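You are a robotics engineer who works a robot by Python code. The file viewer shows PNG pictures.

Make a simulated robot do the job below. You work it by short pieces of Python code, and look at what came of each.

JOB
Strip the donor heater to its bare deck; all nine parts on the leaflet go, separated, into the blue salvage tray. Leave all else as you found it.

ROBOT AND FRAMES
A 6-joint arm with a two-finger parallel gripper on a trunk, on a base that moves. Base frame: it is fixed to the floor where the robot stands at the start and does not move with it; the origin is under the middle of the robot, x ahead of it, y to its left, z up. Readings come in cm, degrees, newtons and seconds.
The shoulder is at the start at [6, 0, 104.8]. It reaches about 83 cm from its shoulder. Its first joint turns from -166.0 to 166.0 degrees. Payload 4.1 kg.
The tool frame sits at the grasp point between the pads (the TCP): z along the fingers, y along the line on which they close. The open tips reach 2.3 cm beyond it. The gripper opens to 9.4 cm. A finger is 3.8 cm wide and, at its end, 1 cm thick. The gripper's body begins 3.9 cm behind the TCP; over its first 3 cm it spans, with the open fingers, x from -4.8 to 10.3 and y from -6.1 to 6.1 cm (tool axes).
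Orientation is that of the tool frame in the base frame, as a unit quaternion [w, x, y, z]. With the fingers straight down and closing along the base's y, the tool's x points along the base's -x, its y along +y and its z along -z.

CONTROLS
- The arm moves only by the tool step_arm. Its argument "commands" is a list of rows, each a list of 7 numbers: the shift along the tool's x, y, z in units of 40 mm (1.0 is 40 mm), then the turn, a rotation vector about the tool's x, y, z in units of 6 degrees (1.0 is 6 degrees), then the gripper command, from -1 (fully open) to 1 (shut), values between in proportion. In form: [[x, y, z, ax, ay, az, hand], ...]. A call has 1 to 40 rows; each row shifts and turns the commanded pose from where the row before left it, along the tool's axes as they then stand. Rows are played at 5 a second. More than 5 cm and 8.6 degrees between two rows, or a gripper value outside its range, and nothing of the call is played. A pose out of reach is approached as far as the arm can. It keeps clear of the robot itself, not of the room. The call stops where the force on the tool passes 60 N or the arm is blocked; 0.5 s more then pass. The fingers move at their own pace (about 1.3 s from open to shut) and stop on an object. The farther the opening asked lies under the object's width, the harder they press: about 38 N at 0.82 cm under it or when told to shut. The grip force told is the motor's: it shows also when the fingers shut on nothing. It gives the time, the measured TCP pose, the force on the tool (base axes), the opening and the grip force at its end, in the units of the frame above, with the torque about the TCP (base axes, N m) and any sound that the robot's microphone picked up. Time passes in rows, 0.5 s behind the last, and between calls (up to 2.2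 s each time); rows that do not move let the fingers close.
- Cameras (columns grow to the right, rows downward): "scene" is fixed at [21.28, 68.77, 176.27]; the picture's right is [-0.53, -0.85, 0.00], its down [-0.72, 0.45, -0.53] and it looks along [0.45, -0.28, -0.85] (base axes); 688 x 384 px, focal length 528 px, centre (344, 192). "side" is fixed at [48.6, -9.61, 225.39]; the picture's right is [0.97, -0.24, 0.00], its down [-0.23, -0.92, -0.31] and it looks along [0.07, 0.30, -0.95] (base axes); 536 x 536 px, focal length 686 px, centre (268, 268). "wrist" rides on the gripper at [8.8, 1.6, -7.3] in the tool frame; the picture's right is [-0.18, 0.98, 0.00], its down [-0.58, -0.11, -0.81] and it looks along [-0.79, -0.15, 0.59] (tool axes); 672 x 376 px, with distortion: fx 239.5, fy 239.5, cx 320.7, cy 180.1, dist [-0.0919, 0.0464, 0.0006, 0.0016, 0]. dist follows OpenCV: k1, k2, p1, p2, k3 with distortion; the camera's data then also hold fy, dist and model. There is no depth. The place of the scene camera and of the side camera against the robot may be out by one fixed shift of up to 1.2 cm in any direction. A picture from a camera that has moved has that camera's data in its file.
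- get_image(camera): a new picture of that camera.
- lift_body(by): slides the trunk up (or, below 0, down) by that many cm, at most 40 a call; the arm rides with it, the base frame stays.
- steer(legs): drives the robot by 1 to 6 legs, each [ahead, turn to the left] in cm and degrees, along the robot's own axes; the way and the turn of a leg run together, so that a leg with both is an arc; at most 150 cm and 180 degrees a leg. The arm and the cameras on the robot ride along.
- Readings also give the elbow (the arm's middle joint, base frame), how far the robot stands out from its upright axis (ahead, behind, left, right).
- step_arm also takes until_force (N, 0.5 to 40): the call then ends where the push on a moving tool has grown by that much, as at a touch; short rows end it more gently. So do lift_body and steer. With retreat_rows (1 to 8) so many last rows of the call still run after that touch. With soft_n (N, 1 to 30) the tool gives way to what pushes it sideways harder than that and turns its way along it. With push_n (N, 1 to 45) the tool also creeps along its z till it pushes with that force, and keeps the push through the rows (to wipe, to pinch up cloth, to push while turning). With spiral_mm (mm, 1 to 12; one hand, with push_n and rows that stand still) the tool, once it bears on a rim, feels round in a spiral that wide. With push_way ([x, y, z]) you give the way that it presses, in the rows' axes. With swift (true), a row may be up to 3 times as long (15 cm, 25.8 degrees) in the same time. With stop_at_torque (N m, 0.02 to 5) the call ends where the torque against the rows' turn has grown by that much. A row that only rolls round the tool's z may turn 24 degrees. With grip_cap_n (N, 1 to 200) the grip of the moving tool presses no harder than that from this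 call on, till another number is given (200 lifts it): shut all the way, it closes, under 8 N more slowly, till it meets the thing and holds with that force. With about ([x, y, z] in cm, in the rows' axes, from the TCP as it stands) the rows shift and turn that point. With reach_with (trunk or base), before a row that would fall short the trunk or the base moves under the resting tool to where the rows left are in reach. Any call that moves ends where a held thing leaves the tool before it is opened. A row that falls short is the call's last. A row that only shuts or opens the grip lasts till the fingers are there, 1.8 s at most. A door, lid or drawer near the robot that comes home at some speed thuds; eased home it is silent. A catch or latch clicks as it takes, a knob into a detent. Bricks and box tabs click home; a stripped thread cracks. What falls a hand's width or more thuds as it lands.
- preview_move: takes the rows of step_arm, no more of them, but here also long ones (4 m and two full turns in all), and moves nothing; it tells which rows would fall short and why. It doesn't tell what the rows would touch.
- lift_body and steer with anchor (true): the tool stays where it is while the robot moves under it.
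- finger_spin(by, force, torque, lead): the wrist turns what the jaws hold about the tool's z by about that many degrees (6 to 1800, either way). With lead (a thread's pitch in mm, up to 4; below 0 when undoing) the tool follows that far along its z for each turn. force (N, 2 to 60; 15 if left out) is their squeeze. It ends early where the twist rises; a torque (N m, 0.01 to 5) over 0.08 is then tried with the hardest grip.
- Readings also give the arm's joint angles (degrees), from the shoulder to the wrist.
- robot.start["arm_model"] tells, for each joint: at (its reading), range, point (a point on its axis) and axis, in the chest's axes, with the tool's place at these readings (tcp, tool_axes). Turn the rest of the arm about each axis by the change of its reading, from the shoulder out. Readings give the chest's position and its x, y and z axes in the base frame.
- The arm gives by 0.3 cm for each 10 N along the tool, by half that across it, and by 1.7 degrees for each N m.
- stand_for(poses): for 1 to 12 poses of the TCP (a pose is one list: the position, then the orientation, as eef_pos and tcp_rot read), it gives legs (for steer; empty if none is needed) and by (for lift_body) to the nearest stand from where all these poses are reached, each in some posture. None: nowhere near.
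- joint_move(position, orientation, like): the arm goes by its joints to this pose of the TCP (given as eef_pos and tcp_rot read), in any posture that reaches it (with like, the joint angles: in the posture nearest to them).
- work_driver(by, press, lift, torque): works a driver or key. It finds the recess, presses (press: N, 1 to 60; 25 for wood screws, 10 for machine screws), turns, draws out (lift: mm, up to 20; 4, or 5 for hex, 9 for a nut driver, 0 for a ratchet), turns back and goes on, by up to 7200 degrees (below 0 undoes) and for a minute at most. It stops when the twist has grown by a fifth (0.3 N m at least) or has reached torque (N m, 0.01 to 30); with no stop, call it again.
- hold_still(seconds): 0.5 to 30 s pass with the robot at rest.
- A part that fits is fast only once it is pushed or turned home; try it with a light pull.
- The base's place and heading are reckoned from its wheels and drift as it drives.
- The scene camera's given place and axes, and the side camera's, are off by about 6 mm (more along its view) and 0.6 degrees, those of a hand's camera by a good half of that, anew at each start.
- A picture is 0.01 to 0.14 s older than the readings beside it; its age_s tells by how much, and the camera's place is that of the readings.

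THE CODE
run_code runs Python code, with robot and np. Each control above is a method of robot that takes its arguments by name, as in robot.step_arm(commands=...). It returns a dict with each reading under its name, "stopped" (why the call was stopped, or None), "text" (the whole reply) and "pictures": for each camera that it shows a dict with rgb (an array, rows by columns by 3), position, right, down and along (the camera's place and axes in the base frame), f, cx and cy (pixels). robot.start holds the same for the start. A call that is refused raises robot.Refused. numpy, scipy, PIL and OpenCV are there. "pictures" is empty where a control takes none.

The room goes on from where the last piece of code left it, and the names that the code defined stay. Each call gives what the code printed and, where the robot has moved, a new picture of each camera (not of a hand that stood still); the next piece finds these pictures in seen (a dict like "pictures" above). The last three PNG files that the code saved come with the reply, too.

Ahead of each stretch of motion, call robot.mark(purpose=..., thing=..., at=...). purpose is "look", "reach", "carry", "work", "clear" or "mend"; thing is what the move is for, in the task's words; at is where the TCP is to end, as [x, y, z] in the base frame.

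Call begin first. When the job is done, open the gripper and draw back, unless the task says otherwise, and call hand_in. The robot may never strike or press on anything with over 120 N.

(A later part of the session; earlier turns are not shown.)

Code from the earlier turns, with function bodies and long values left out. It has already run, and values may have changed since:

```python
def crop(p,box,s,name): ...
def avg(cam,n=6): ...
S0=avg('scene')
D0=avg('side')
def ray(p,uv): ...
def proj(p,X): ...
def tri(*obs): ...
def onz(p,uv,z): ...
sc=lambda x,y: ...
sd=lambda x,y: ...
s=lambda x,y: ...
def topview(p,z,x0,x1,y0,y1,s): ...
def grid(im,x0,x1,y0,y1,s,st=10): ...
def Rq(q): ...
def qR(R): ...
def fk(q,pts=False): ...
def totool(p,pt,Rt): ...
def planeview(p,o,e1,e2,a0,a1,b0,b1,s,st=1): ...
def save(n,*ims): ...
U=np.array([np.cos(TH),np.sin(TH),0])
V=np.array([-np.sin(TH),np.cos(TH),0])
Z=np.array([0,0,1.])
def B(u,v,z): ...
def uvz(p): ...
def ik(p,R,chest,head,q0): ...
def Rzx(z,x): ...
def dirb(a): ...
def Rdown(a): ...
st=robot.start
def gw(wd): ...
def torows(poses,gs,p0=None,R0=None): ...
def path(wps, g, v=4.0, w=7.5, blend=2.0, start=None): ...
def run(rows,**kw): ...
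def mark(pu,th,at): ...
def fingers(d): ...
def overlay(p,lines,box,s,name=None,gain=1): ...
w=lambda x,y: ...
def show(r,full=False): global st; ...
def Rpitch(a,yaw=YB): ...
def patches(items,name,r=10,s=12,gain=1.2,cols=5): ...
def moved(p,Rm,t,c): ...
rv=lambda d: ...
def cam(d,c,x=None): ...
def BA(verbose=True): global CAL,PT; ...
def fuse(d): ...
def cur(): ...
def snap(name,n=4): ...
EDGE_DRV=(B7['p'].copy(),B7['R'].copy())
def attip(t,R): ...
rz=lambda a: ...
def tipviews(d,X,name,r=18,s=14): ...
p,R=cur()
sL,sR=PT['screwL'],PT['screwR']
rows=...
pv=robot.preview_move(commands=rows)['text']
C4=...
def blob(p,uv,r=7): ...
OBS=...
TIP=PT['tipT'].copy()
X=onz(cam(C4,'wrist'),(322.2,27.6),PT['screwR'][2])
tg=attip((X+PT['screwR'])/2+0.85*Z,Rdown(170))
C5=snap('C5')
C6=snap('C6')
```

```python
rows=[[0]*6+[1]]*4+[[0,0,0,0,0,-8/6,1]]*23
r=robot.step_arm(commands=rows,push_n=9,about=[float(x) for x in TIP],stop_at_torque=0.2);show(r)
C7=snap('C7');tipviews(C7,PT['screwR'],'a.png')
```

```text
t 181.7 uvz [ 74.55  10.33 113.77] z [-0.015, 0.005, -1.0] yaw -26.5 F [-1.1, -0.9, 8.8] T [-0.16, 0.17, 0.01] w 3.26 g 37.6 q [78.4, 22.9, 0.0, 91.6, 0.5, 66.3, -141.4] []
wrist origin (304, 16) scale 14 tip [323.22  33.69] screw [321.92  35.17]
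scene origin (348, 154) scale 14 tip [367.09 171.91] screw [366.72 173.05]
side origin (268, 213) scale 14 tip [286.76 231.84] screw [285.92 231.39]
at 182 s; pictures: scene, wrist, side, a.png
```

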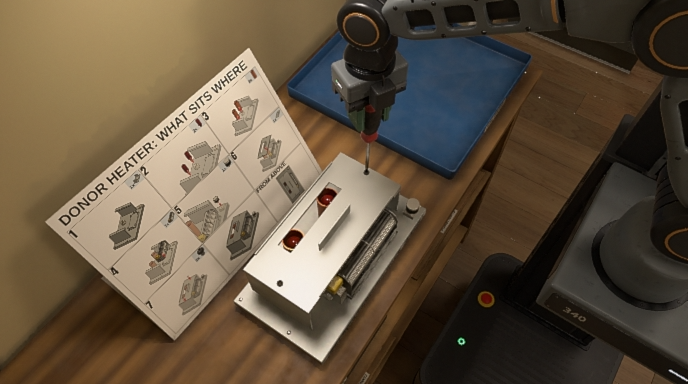

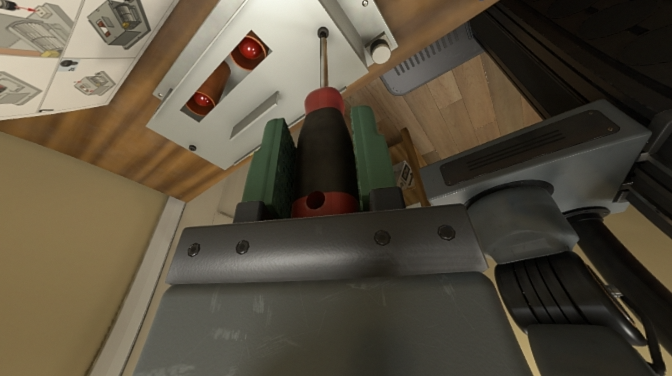

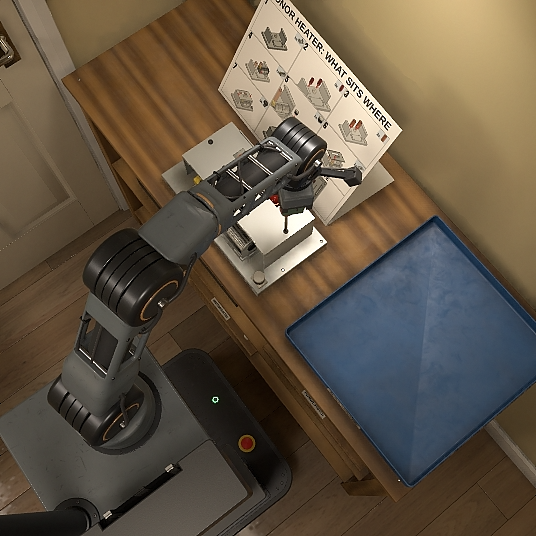

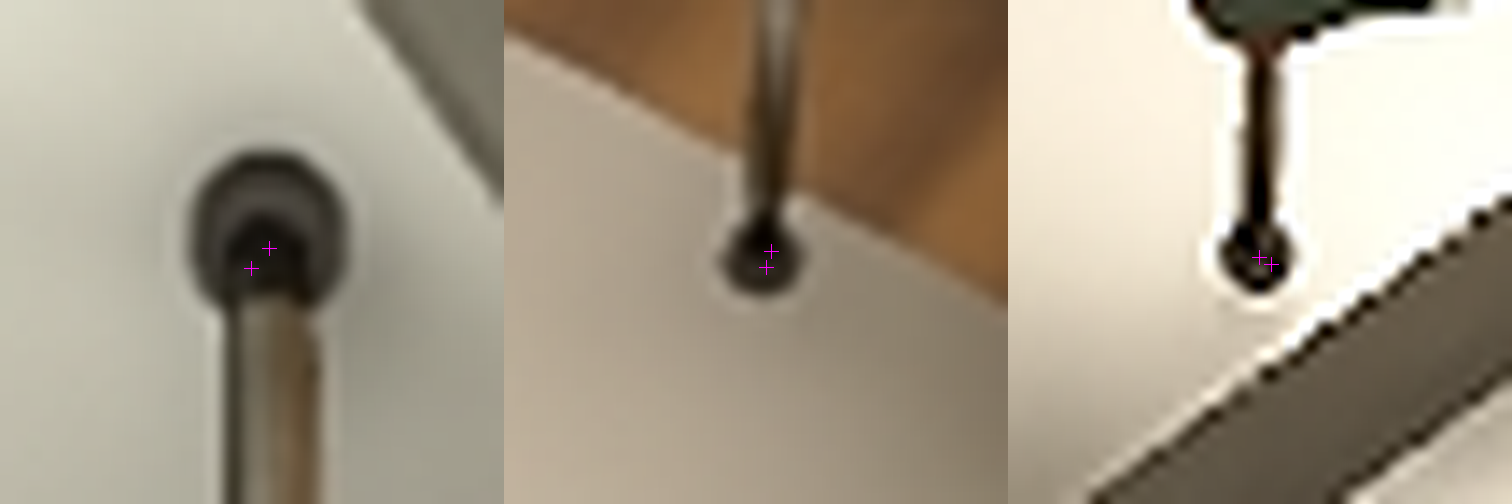

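```python
p,R=cur();pe,Re=EDGE_DRV
mark('carry','screwdriver',pe)
rows=path([(p+2*Z,R,1),attip(B(74.3,14,101),Rpitch(0,-22)),attip(B(74.3,28,102),Rpitch(10,-10)),attip(B(74.8,43,101),Rpitch(32,0)),attip(B(75.6,49.5,96),Rpitch(62,1.2)),(pe+3*Z,Re),(pe+0.9*Z,Re,1.2)],1,v=3.8)
pv=robot.preview_move(commands=rows)['text'];print(len(rows),pv)
if 'every row' in pv:
    run(rows);D1=snap('D1')
    if not st['stopped']: run(path([(pe-0.25*Z,Re,.14)],1,blend=1),until_force=3)
    D2=snap('D2')
for c,P0,r_ in(('scene',S0,6),('side',D0,4)):
  for X in(sL,sR):
    uv=proj(cam('S',c),X);print(c,blob(D2[c],uv,r_)-blob(P0,uv,r_),'per cm',proj(cam('S',c),X+Z)-uv)
```

```text
23 every row is in reach
t 186.6 uvz [58.9  50.09 87.76] z [0.996, 0.016, -0.084] yaw -4.9 F [-0.4, -0.4, -1.2] T [-0.02, 0.06, 0.01] w 3.26 g 38.1 q [15.4, 80.0, 0.0, 69.9, -101.3, 78.1, -29.1] []
t 188.6 uvz [58.89 49.76 87.32] z [0.996, 0.023, -0.092] yaw -0.8 F [-0.6, -0.1, 0.3] T [0.01, 0.04, -0.02] w 3.26 g 37.8 q [15.4, 80.2, 0.0, 70.5, -101.6, 77.7, -28.6] ["stopped in row 7: the force on the tool changed by as much as was asked; the commanded pose now lies on the row's line, as far along as the tool got"]
scene [ 0.01 -0.32] per cm [-0.72 -2.43]
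scene [ 0.13 -0.56] per cm [ 0.15 -3.15]
side [-0.  -0.4] per cm [-0.38 -2.32]
side [ 0.01 -0.22] per cm [ 0.13 -1.81]
at 189 s; pictures: scene, wrist, side
```

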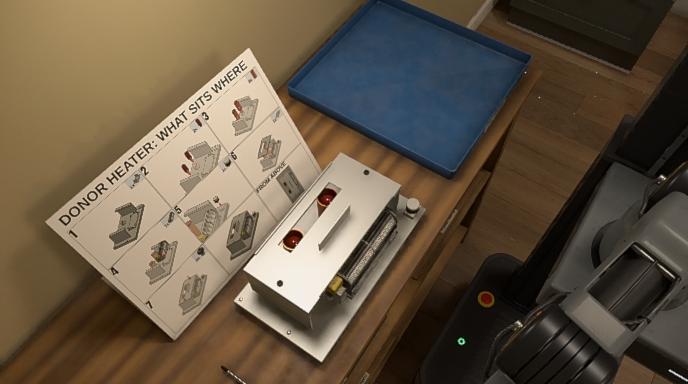

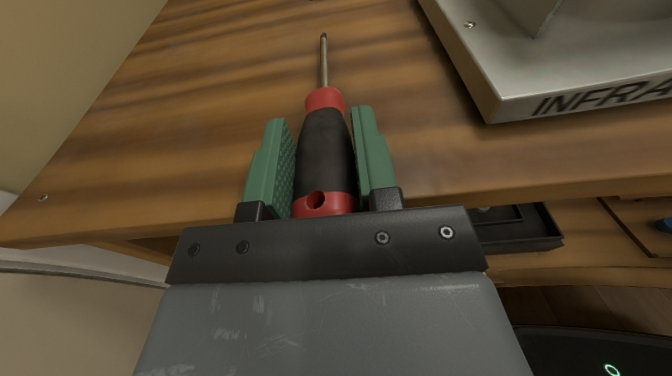

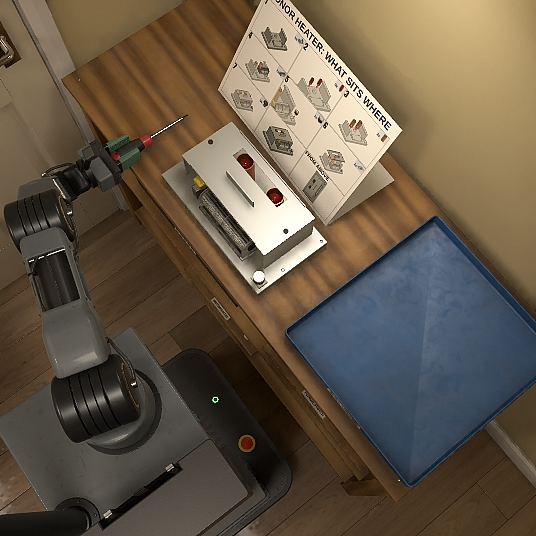

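```python
mark('clear','screwdriver',B(57.5,49.8,93))
run([[0]*6+[gw(x)] for x in(3.2,3.6,4.2,5.0)])
D3=snap('D3')
p,R=cur()
tgp=np.r_[sL[:2],100.8]
mark('reach','left screw',np.r_[sL[:2],98.8])
rows=path([(B(58,49.8,92.5),Rpitch(80,1.2),1.5),(B(62,47,101),Rpitch(52,1.2)@rz(15)),(B(69,41,104),Rpitch(25,1.2)@rz(70)),(tgp+1.5*Z,Rdown(-160)),(tgp,Rdown(-170),1)],lambda p:gw(5.0) if p[2]<95 else gw(2.4),v=3.8,w=8)
pv=robot.preview_move(commands=rows)['text'];print(len(rows),pv)
if 'every row' in pv: run(rows);E1=snap('E1')
overlay(cam(E1,'wrist'),fingers(E1)+[sL+.12*Z],(260,60,400,180),8,'a.png');
```

```text
t 190.2 uvz [58.89 49.77 87.3 ] z [0.996, 0.023, -0.092] yaw -0.8 F [-0.9, 0.0, -0.8] T [-0.01, -0.04, 0.02] w 4.97 g 0.1 q [15.4, 80.2, 0.0, 70.4, -101.5, 77.7, -28.6] ['mean force: [-0.08, -0.05, 0.16]']
31 every row is in reach
t 196.7 uvz [ 73.45  35.98 100.91] z [0.003, -0.004, -1.0] yaw -170.0 F [0.3, -0.5, 1.1] T [0.02, 0.01, 0.0] w 2.35 g 0.1 q [52.1, 50.6, 0.0, 68.6, -0.3, 60.8, 28.7] []
at 197 s; pictures: scene, wrist, side, a.png
```

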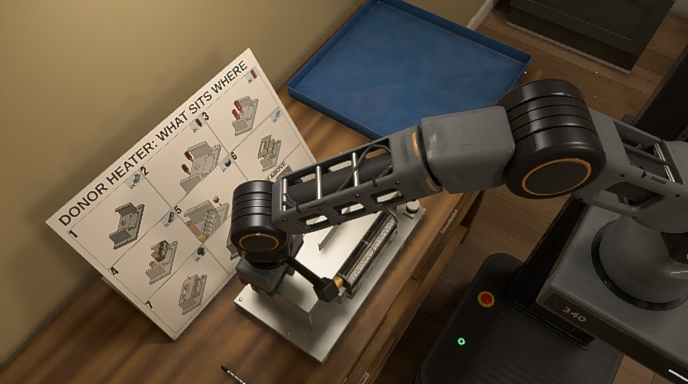

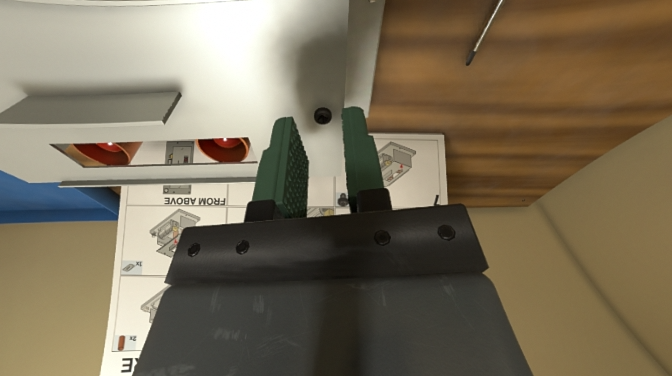

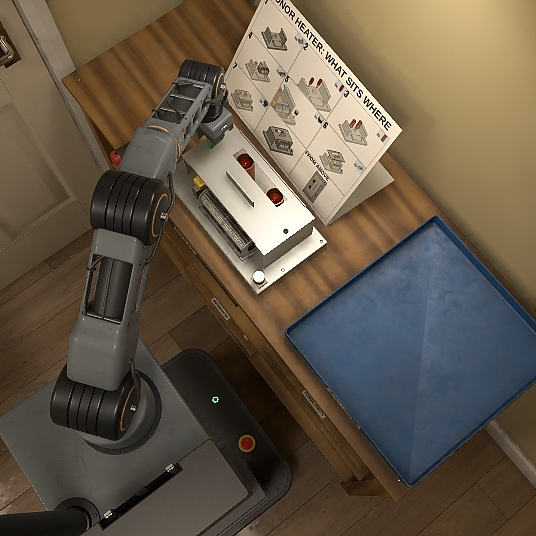

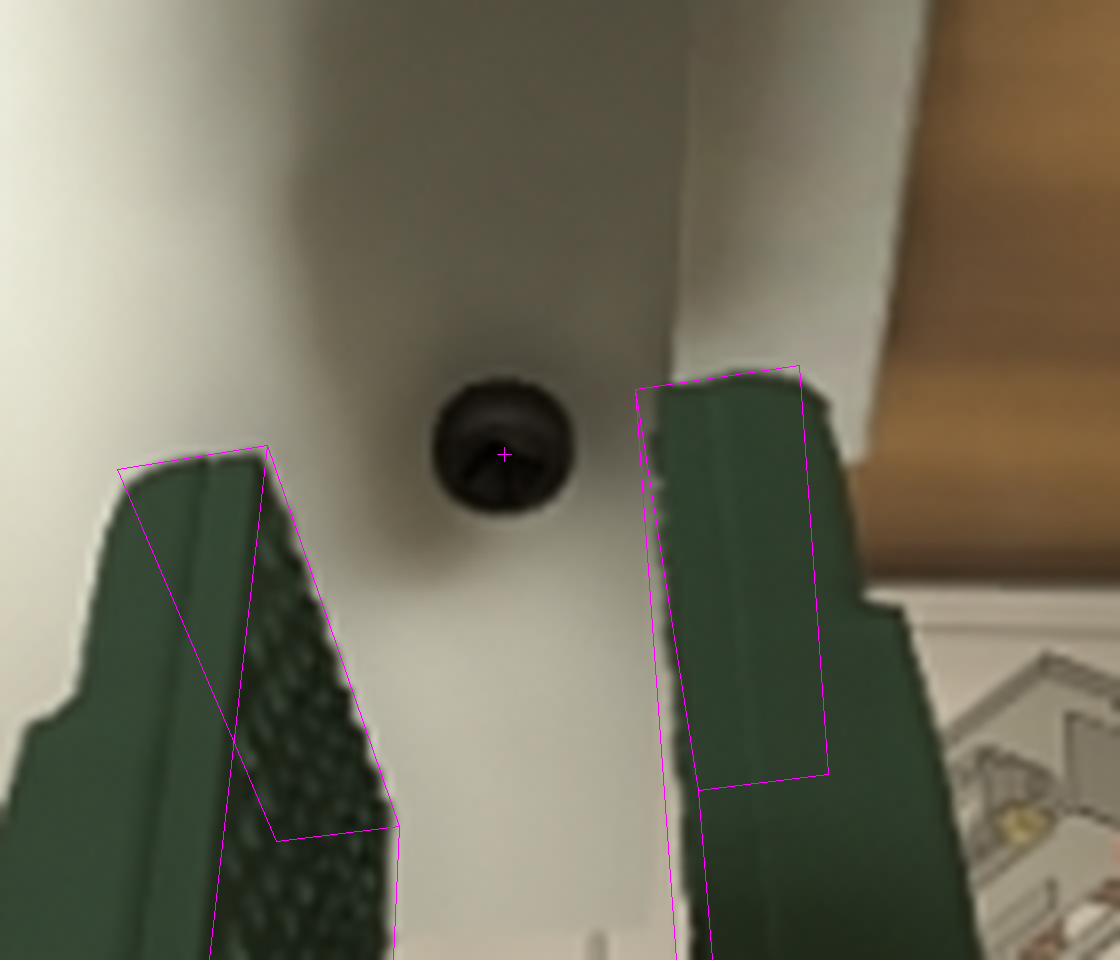

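```python
X=onz(cam(E1,'wrist'),(260+503/8,60+447/8),96.73);print(uvz(X),uvz(PT['screwL']),E1['R'].T@(X-E1['p']))
xy=(X[:2]+PT['screwL'][:2])/2
run(path([(np.r_[xy,99.4],Rdown(-170),.6),(np.r_[xy,98.1],Rdown(-170),.1)],gw(2.4),blend=1),until_force=3)
E2=snap('E2')
overlay(cam(E2,'wrist'),fingers(E2)+[E2['p']+E2['R']@[0,0,2.0]],(260,60,400,180),8,'a.png',2.5);
```

```text
[73.21 35.93 96.73] [73.24 35.95 96.62] [0.17 0.04 4.13]
t 199.7 uvz [73.11 35.98 98.6 ] z [-0.002, 0.002, -1.0] yaw -170.0 F [-0.6, -0.2, 0.8] T [-0.02, 0.01, -0.03] w 2.35 g 0.0 q [52.1, 52.1, 0.0, 69.6, 0.3, 58.2, 28.4] ["stopped in row 13: the force on the tool changed by as much as was asked; the commanded pose now lies on the row's line, as far along as the tool got"]
at 200 s; pictures: scene, wrist, side, a.png
```

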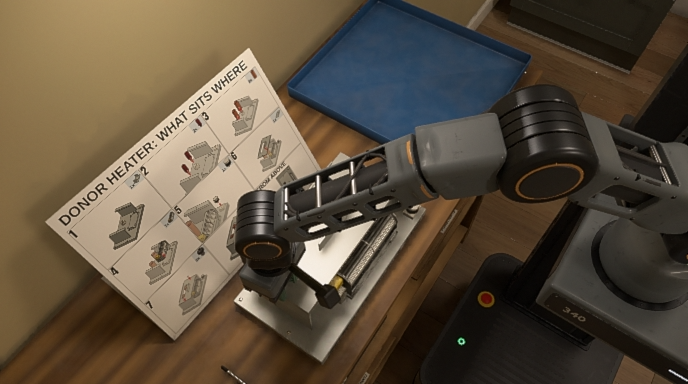

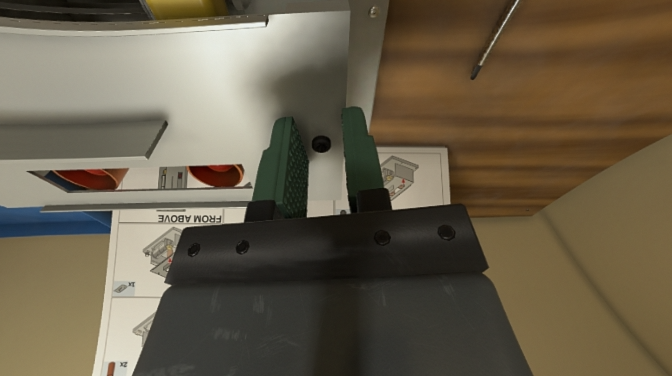

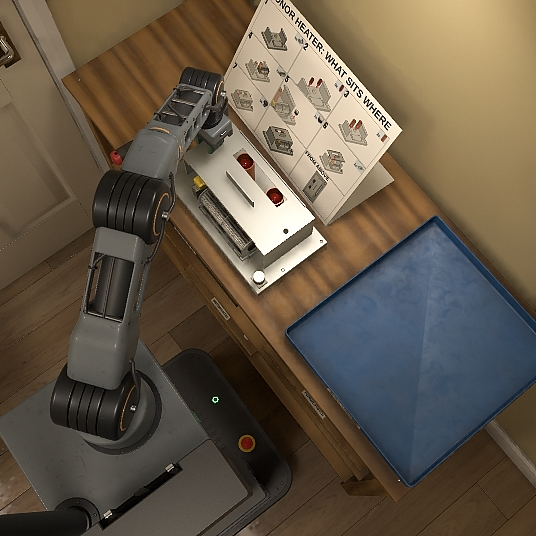

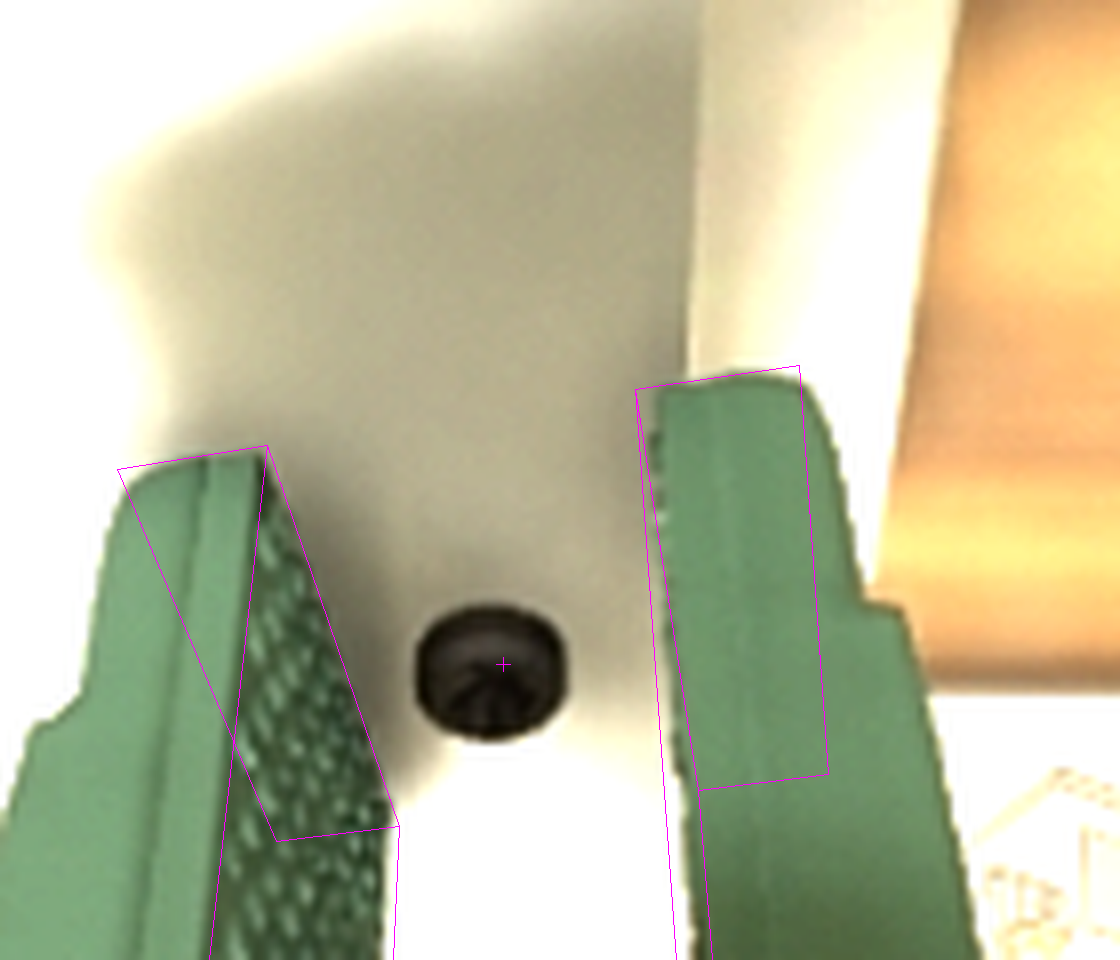

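```python
mark('work','left screw',cur()[0]+0.5*Z)
run([[-0.04/4,-0.11/4,-0.11/4,0,0,0,gw(1.9)]])
E3=snap('E3')
show(robot.finger_spin(by=-1800,force=15,lead=-0.8))
E4=snap('E4')
def closeup(d,gain=2.0,box=(270,80,380,190),s=6,z=2.0): return overlay(cam(d,'wrist'),[d['p']+d['R']@[0,0,z]],box,s,None,gain)
save('a.png',closeup(E3),closeup(E4))
```

```text
t 200.4 uvz [73.29 35.87 98.68] z [-0.004, 0.002, -1.0] yaw -170.0 F [-0.2, 0.2, -0.1] T [-0.02, -0.01, 0.01] w 1.84 g 0.0 q [52.3, 52.0, 0.0, 69.6, 0.3, 58.3, 28.2] []
t 234.9 uvz [73.34 35.89 99.52] z [-0.013, -0.005, -1.0] yaw 11.4 F [-0.4, 1.2, -0.7] T [-0.04, -0.02, -0.02] w 0.99 g 17.7 q [52.3, 52.0, 0.0, 68.1, 0.3, 60.5, -153.2] ['fingers rolled: -900.0', 'strokes: 6', 'stopped: it has come off its thread and is still held']
at 235 s; pictures: scene, wrist, side, a.png
```

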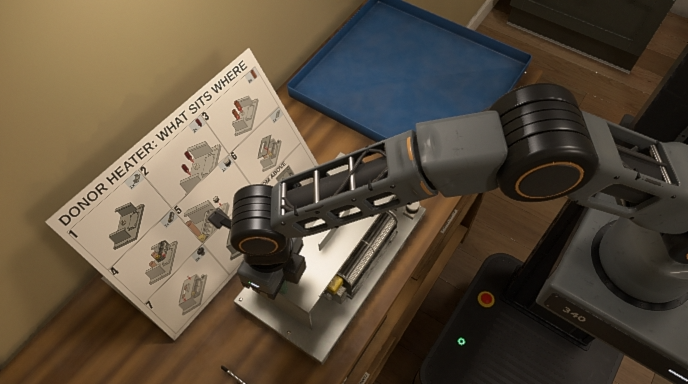

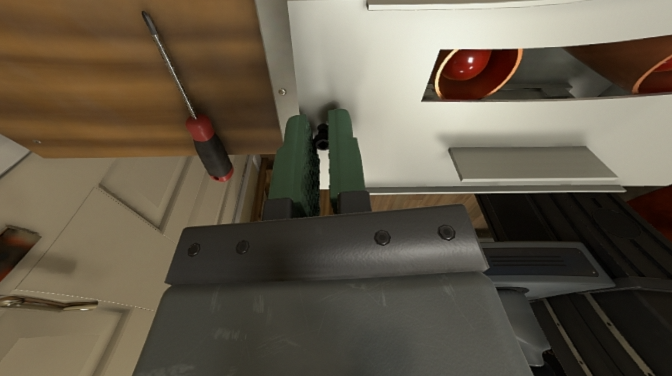

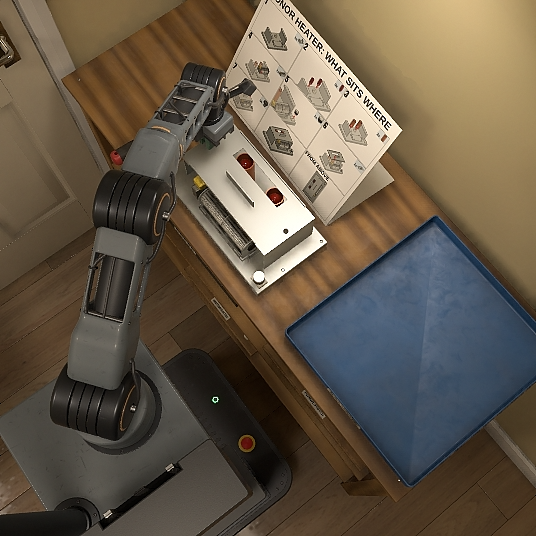

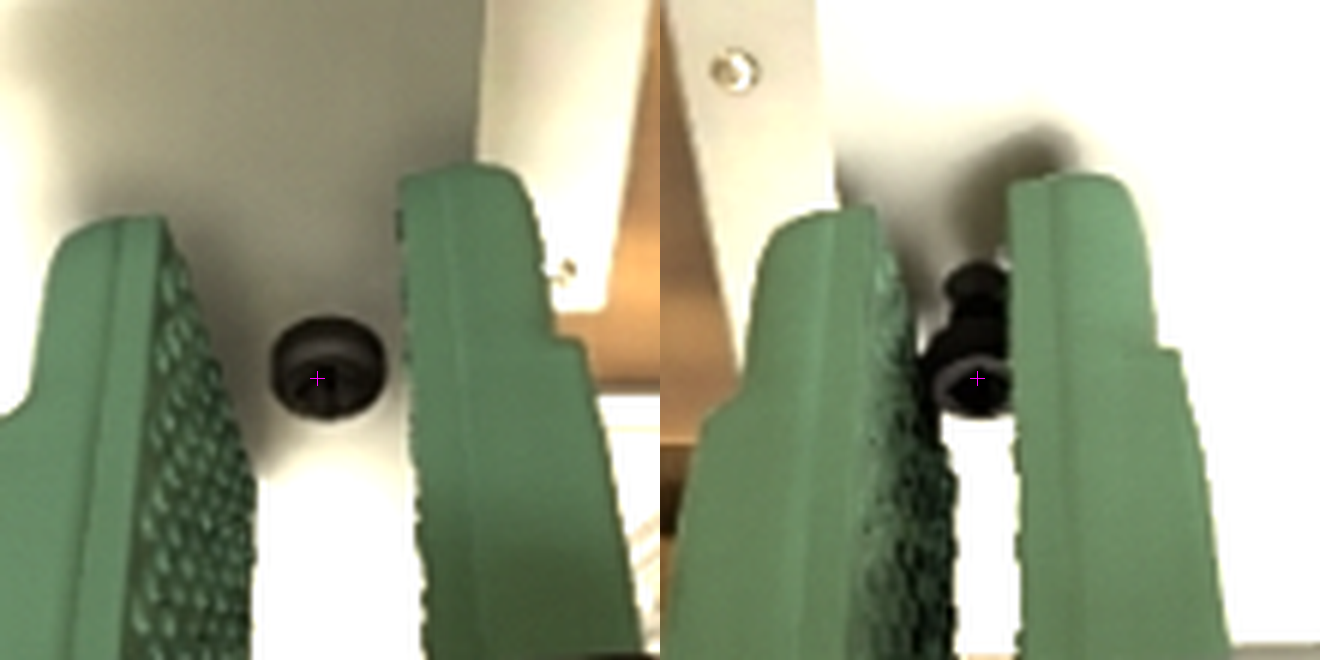

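```python
save('a.png',planeview(cam('S','side'),B(0,0,85.2),-V,-U,-15,50,-110,-55,12,5),planeview(cam('S','scene'),B(0,0,85.2),-V,-U,-15,50,-110,-55,12,5))
save('b.png',planeview(cam('S','side'),B(0,0,88.2),-V,-U,-15,50,-110,-55,12,5),planeview(cam('S','scene'),B(0,0,88.2),-V,-U,-15,50,-110,-55,12,5))
SH=np.array(st['chest position'])+6*np.array(st['chest axes'][0]);print(uvz(SH))
```

```text
[ 28.37   0.02 114.72]
at 235 s; pictures: a.png, b.png
```

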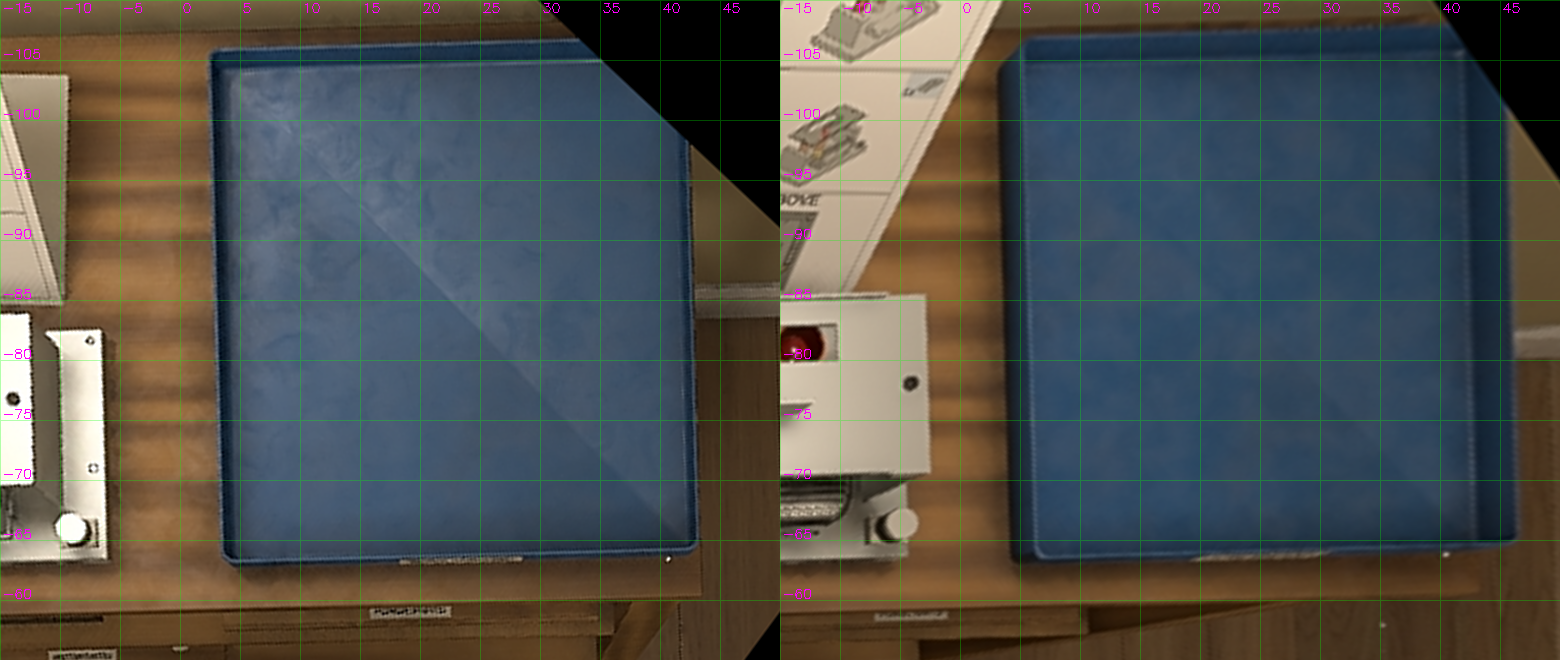

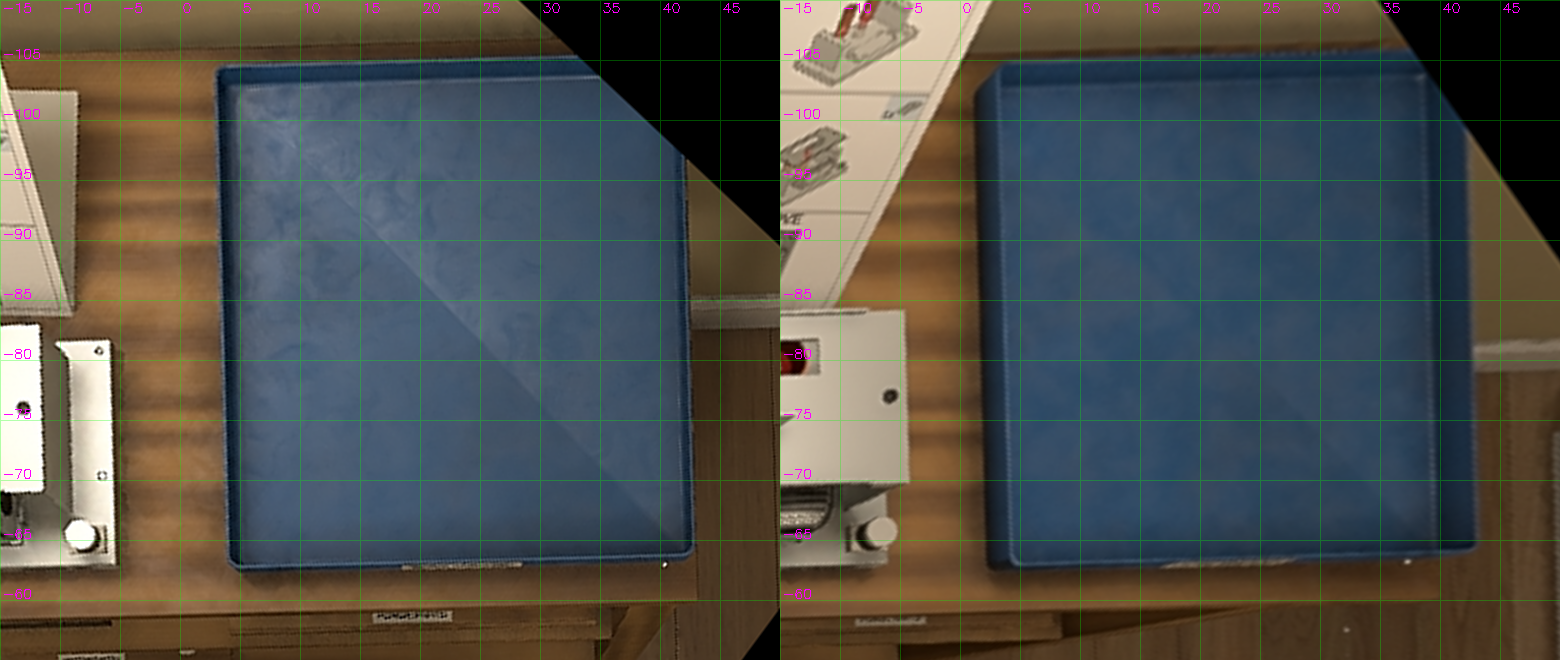

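```python
p,R=cur()
mark('carry','left screw',B(68.5,-10,88.1))
rows=path([(p+3.5*Z,R,1.5),(B(71,6,103),Rdown(-55)),(B(68.5,-9,99),Rdown(-90)),(B(68.5,-10,89.0),Rdown(-100),3)],1,v=3.8)
pv=robot.preview_move(commands=rows)['text'];print(len(rows),pv)
if 'every row' in pv:
    run(rows,grip_cap_n=18);F1=snap('F1')
    if not st['stopped']: run(path([(B(68.5,-10,87.4),Rdown(-100),.15)],1,blend=1),until_force=2.5)
    F2=snap('F2');save('a.png',closeup(F1),closeup(F2))
```

```text
22 every row is in reach
t 239.6 uvz [68.51 -9.85 88.87] z [0.002, -0.004, -1.0] yaw -100.0 F [-0.3, 0.8, 0.2] T [-0.03, 0.0, 0.0] w 0.99 g 17.3 q [104.5, 42.2, 0.0, 112.5, -0.5, 25.3, -93.4] []
t 241.5 uvz [68.46 -9.98 88.26] z [0.002, 0.01, -1.0] yaw -99.8 F [-1.4, 0.0, 0.9] T [-0.01, 0.03, -0.01] w 0.99 g 17.7 q [105.0, 43.1, 0.0, 112.2, 1.2, 24.7, -95.5] ["stopped in row 7: the force on the tool changed by as much as was asked; the commanded pose now lies on the row's line, as far along as the tool got"]
at 242 s; pictures: scene, wrist, side, a.png
```

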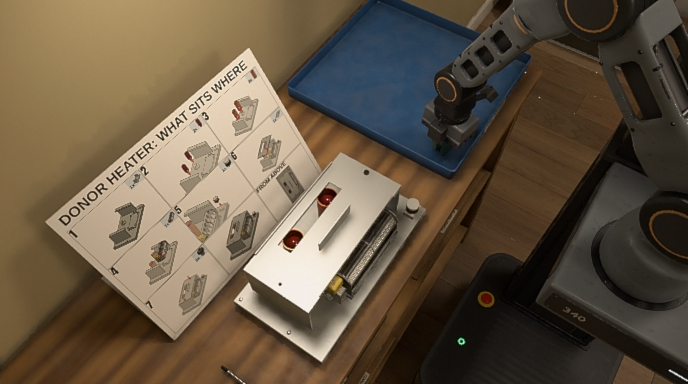

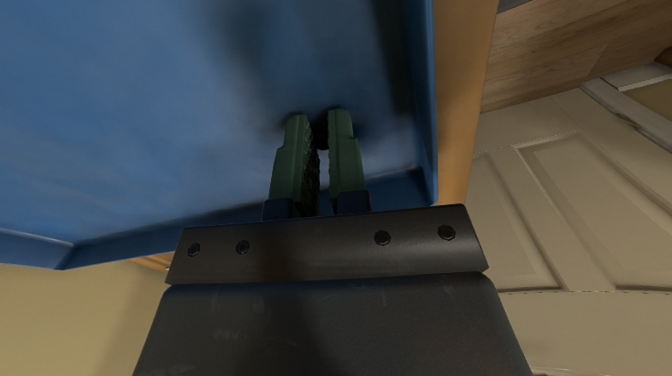

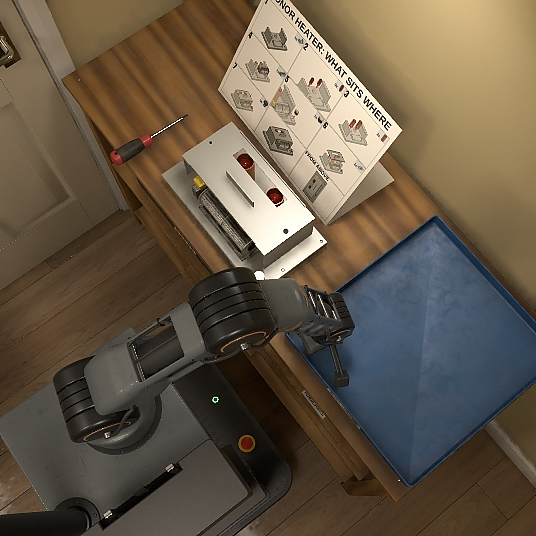

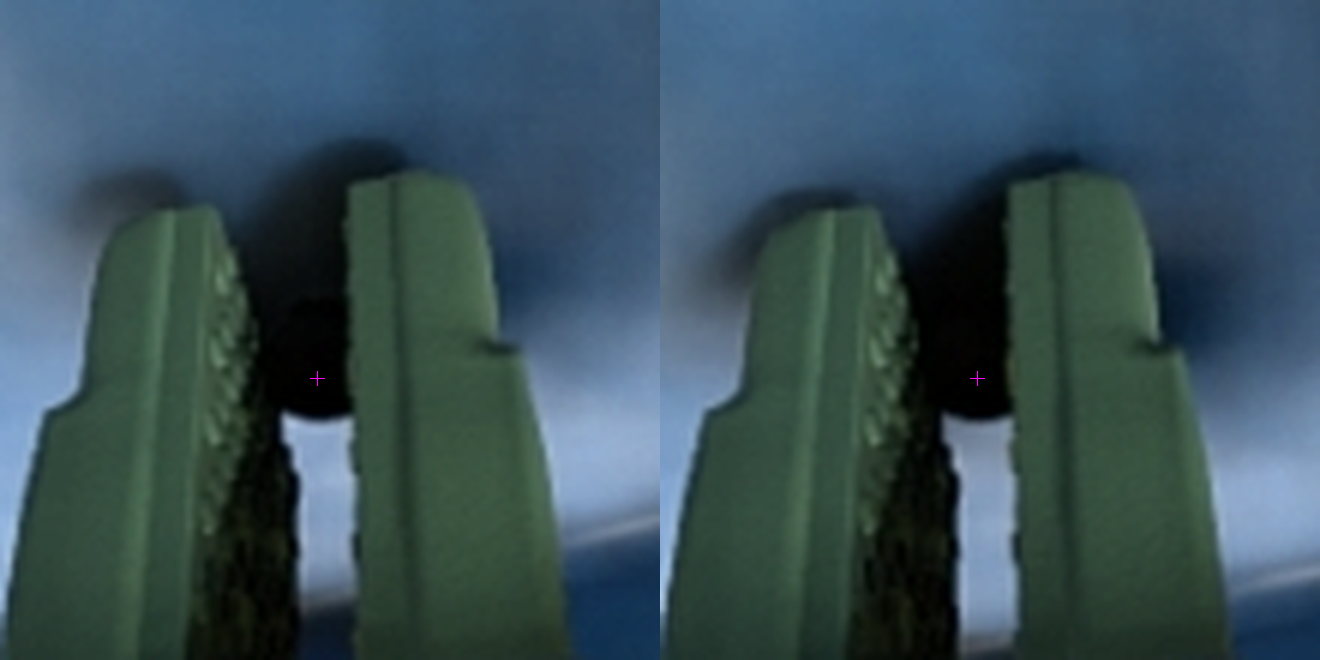

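```python
def go(wps,g,kw={},**k):
    rows=path(wps,g,**k)
    pv=robot.preview_move(commands=rows[:40])['text']
    if 'every row' not in pv: raise Exception(pv)
    r=run(rows,**kw)
    if r['stopped'] and 'until_force' not in kw: raise Exception('stopped')
    return r
p,R=cur()
mark('clear','left screw',p+8*Z)
run([[0]*6+[gw(2.4)]])
xy=B(74.02,10.57,0)[:2]
mark('reach','right screw',np.r_[xy,98.7])
go([(p+4*Z,R,2.5),(B(70,-6,101.5),Rdown(-130)),(B(73.5,8,102.5),Rdown(175)),(np.r_[xy,101],Rdown(168),2),(np.r_[xy,99.8],Rdown(168),1)],gw(2.4),w=8)
F3=snap('F3');save('a.png',closeup(F3,z=F3['p'][2]-96.7))
```

```text
t 242.3 uvz [68.46 -9.99 88.25] z [0.002, 0.01, -1.0] yaw -99.8 F [-0.1, 0.5, -0.4] T [0.01, -0.01, -0.02] w 2.41 g 0.0 q [105.0, 43.1, 0.0, 112.2, 1.2, 24.7, -95.5] ['mean force: [-0.05, 0.25, 0.15]']
t 246.2 uvz [73.98 10.54 99.78] z [-0.001, -0.01, -1.0] yaw 167.6 F [0.5, 0.3, -0.3] T [-0.02, 0.0, 0.0] w 2.41 g 0.1 q [77.5, 34.2, 0.0, 100.5, -0.9, 45.5, 26.1] []
at 246 s; pictures: scene, wrist, side, a.png
```

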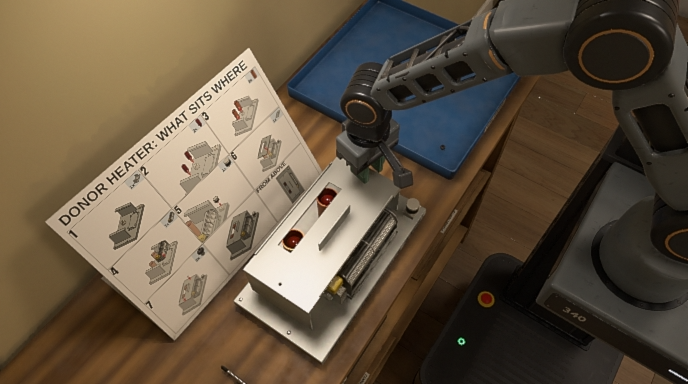

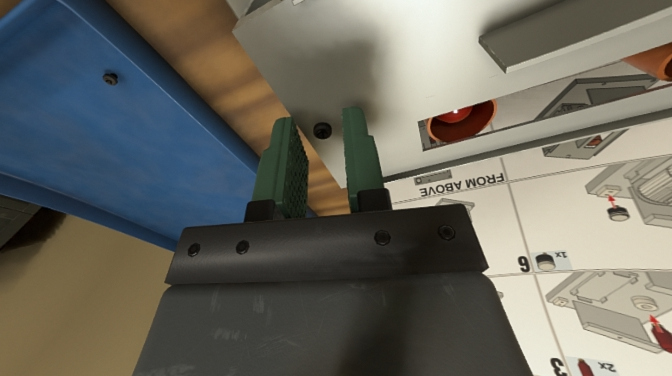

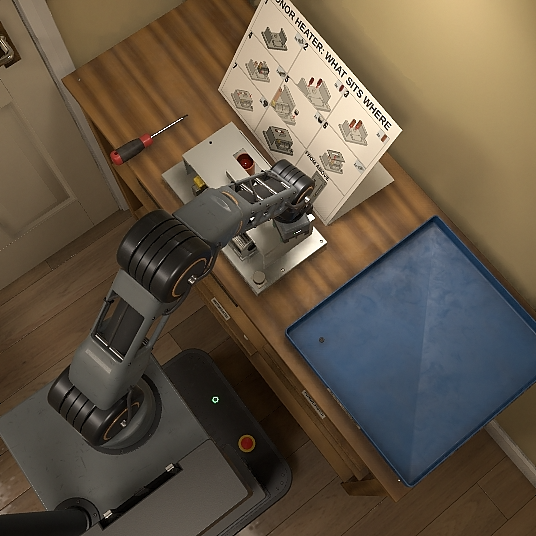

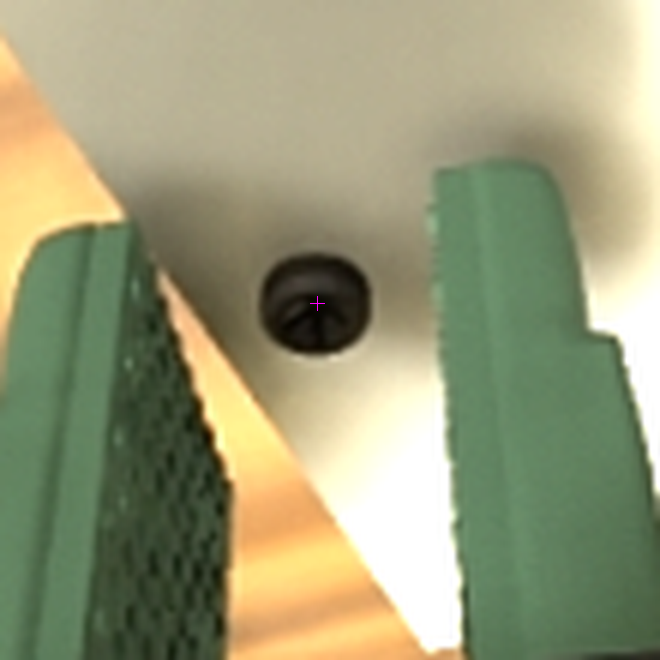

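```python
p,R=cur()
go([(np.r_[p[:2],98.73],Rdown(167.6),.3)],gw(1.9),kw=dict(until_force=3),blend=1)
F4=snap('F4');save('a.png',closeup(F4,z=F4['p'][2]-96.7),closeup(E3))
```

```text
t 247.6 uvz [74.17 10.61 98.84] z [0.003, 0.001, -1.0] yaw 167.7 F [-0.2, 0.2, 0.4] T [-0.02, 0.03, 0.01] w 1.88 g 0.0 q [77.8, 35.2, 0.0, 100.8, 0.1, 43.8, 25.2] []
at 248 s; pictures: scene, wrist, side, a.png
```

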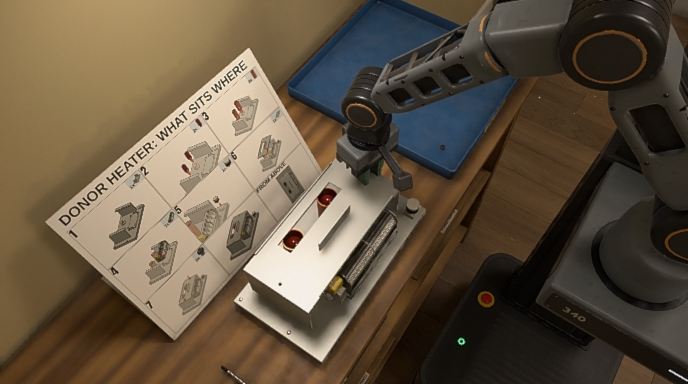

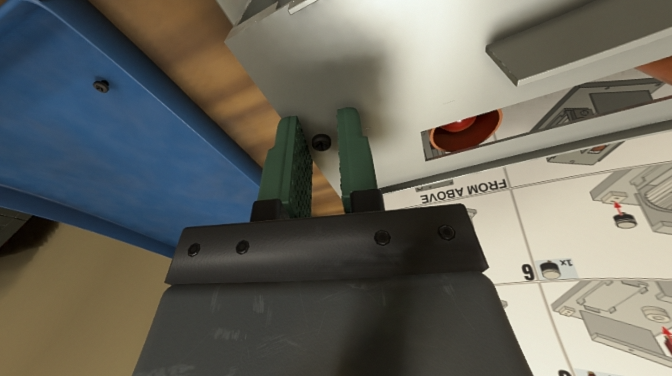

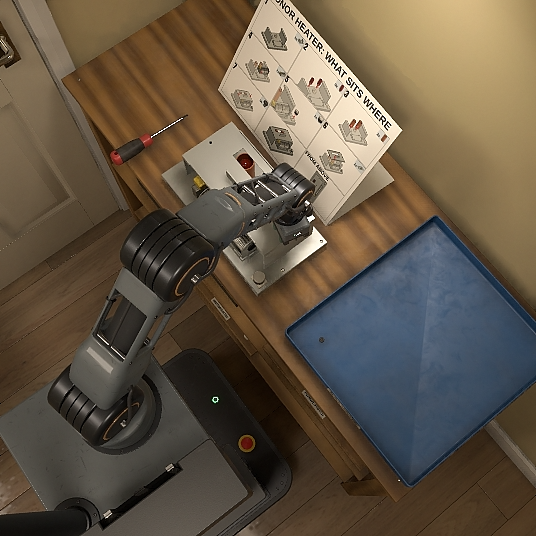

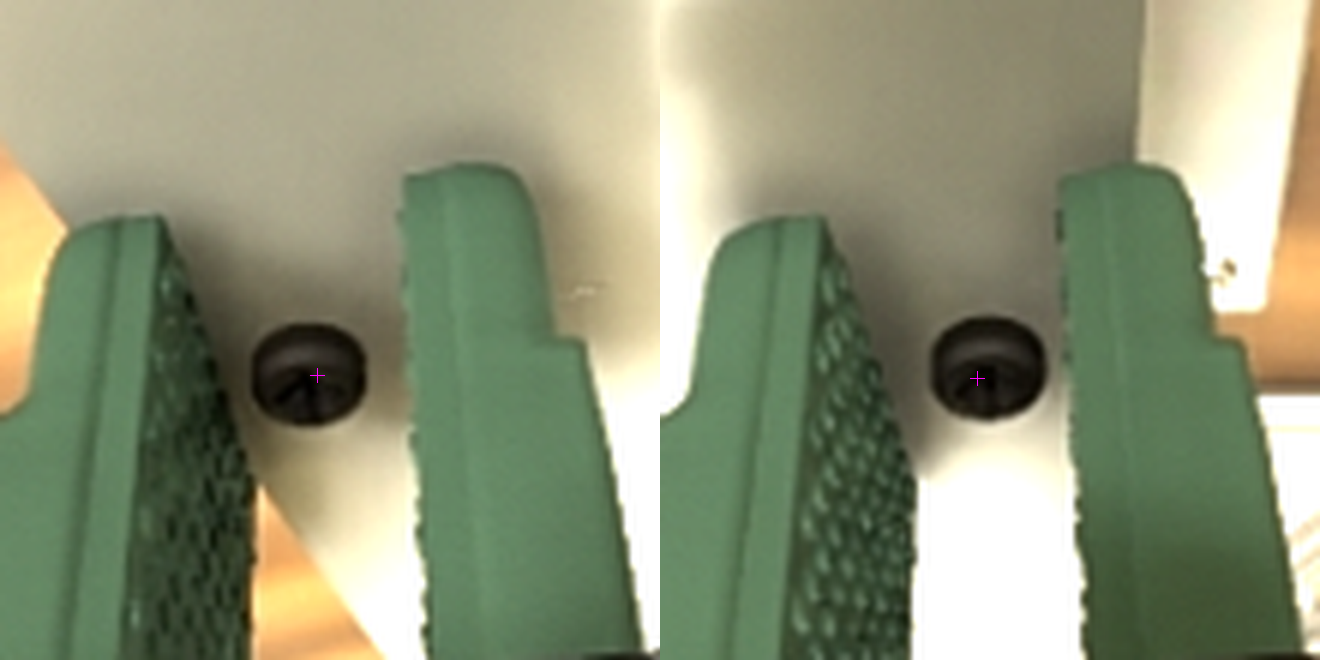

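```python
mark('work','right screw',cur()[0]+0.7*Z)
show(robot.finger_spin(by=-1800,force=15,lead=-0.8))
F5=snap('F5');save('a.png',closeup(F5))
```

```text
t 279.9 uvz [74.24 10.37 99.42] z [-0.001, 0.003, -1.0] yaw -21.3 F [0.6, 0.1, 0.4] T [-0.01, 0.0, 0.01] w 0.98 g 18.1 q [78.0, 34.7, 0.0, 100.4, 0.3, 44.9, -146.2] ['fingers rolled: -890.0', 'strokes: 6', 'stopped: it has come off its thread and is still held']
at 280 s; pictures: scene, wrist, side, a.png
```

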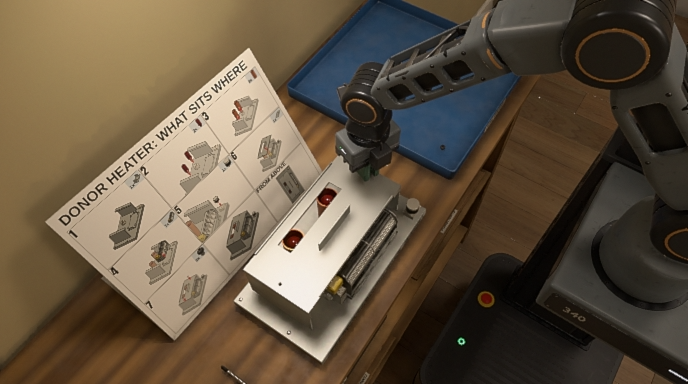

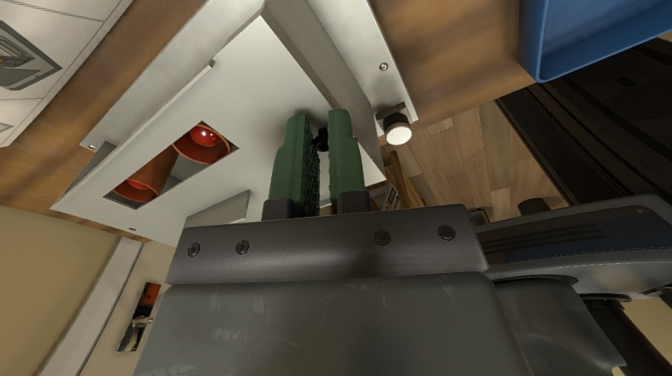

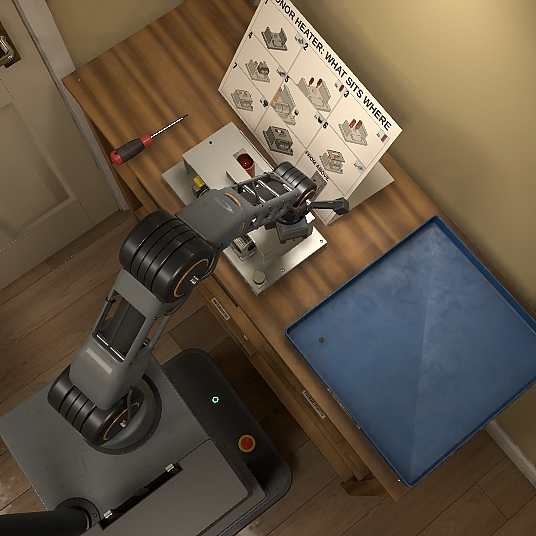

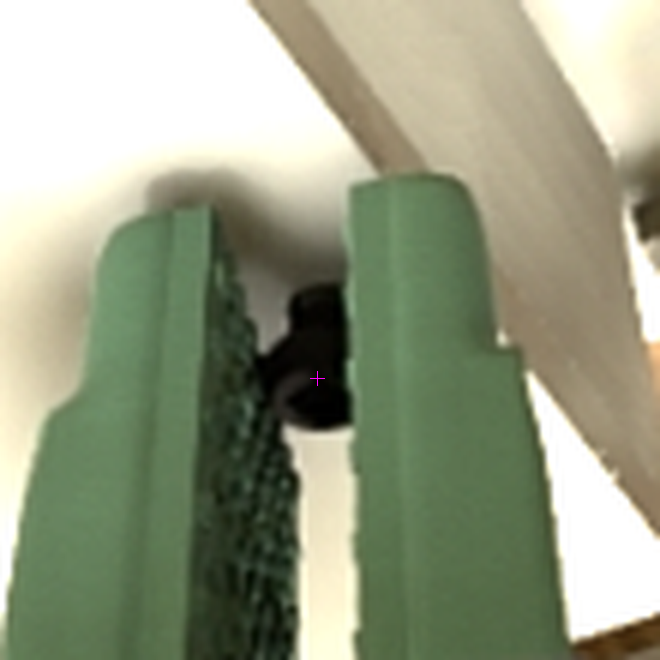

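```python
p,R=cur();YH=1.8
mark('carry','right screw',B(68.5,-15.5,88.2))
go([(p+3.0*Z,R,1.2),(B(72,2,102),Rdown(-45)),(B(68.8,-13.5,97),Rdown(-80)),(B(68.5,-15.5,88.7),Rdown(-88),3)],1,kw=dict(grip_cap_n=18),v=3.8)
go([(B(68.5,-15.5,87.7),Rdown(-88),.15)],1,kw=dict(until_force=2.5),blend=1)
G1=snap('G1')
p,R=cur()
mark('clear','right screw',p+8*Z)
run([[0]*6+[gw(2.6)]])
tab=(PT['tabL']+PT['tabR'])/2;print(uvz(PT['tabL']),uvz(PT['tabR']))
mark('reach','top plate',np.r_[tab[:2],99])
go([(p+4*Z,R,2.5),(B(69.5,-7,102),Rdown(YH-90)),(B(71.8,17,103.5),Rdown(YH-90)),(np.r_[tab[:2],102.3],Rdown(YH-90),3)],gw(2.6))
G2=snap('G2')
overlay(cam(G2,'wrist'),[np.array([PT['tabL'],PT['tabR']]),np.r_[G2['p'][:2],98.8]],(200,0,440,220),5,'a.png',1.3);
```

```text
t 283.5 uvz [ 68.63 -15.49  88.68] z [-0.003, 0.005, -1.0] yaw -87.8 F [0.8, -0.8, -0.3] T [-0.01, 0.0, -0.04] w 0.98 g 17.8 q [111.8, 44.4, 0.0, 108.0, 0.2, 28.0, -113.4] []
t 285.2 uvz [ 68.52 -15.48  88.17] z [0.002, -0.003, -1.0] yaw -87.8 F [0.1, -0.2, 0.5] T [0.03, -0.03, 0.0] w 0.98 g 17.4 q [111.7, 44.9, 0.0, 108.2, -0.4, 26.8, -112.8] ["stopped in row 6: the force on the tool changed by as much as was asked; the commanded pose now lies on the row's line, as far along as the tool got"]
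t 285.9 uvz [ 68.52 -15.48  88.16] z [0.002, -0.003, -1.0] yaw -87.8 F [0.1, -0.2, 0.6] T [0.06, 0.0, -0.01] w 2.57 g 0.0 q [111.7, 45.0, 0.0, 108.1, -0.4, 26.8, -112.8] ['mean force: [0.29, -0.23, 0.32]']
[71.6  27.65 98.78] [71.93 18.78 98.89]
t 289.6 uvz [ 71.9   23.12 102.4 ] z [-0.001, 0.002, -1.0] yaw -88.4 F [-0.3, 0.2, 0.4] T [0.0, -0.01, -0.01] w 2.57 g 0.0 q [62.9, 34.9, 0.0, 93.7, 0.1, 51.4, -63.9] []
at 290 s; pictures: scene, wrist, side, a.png
```

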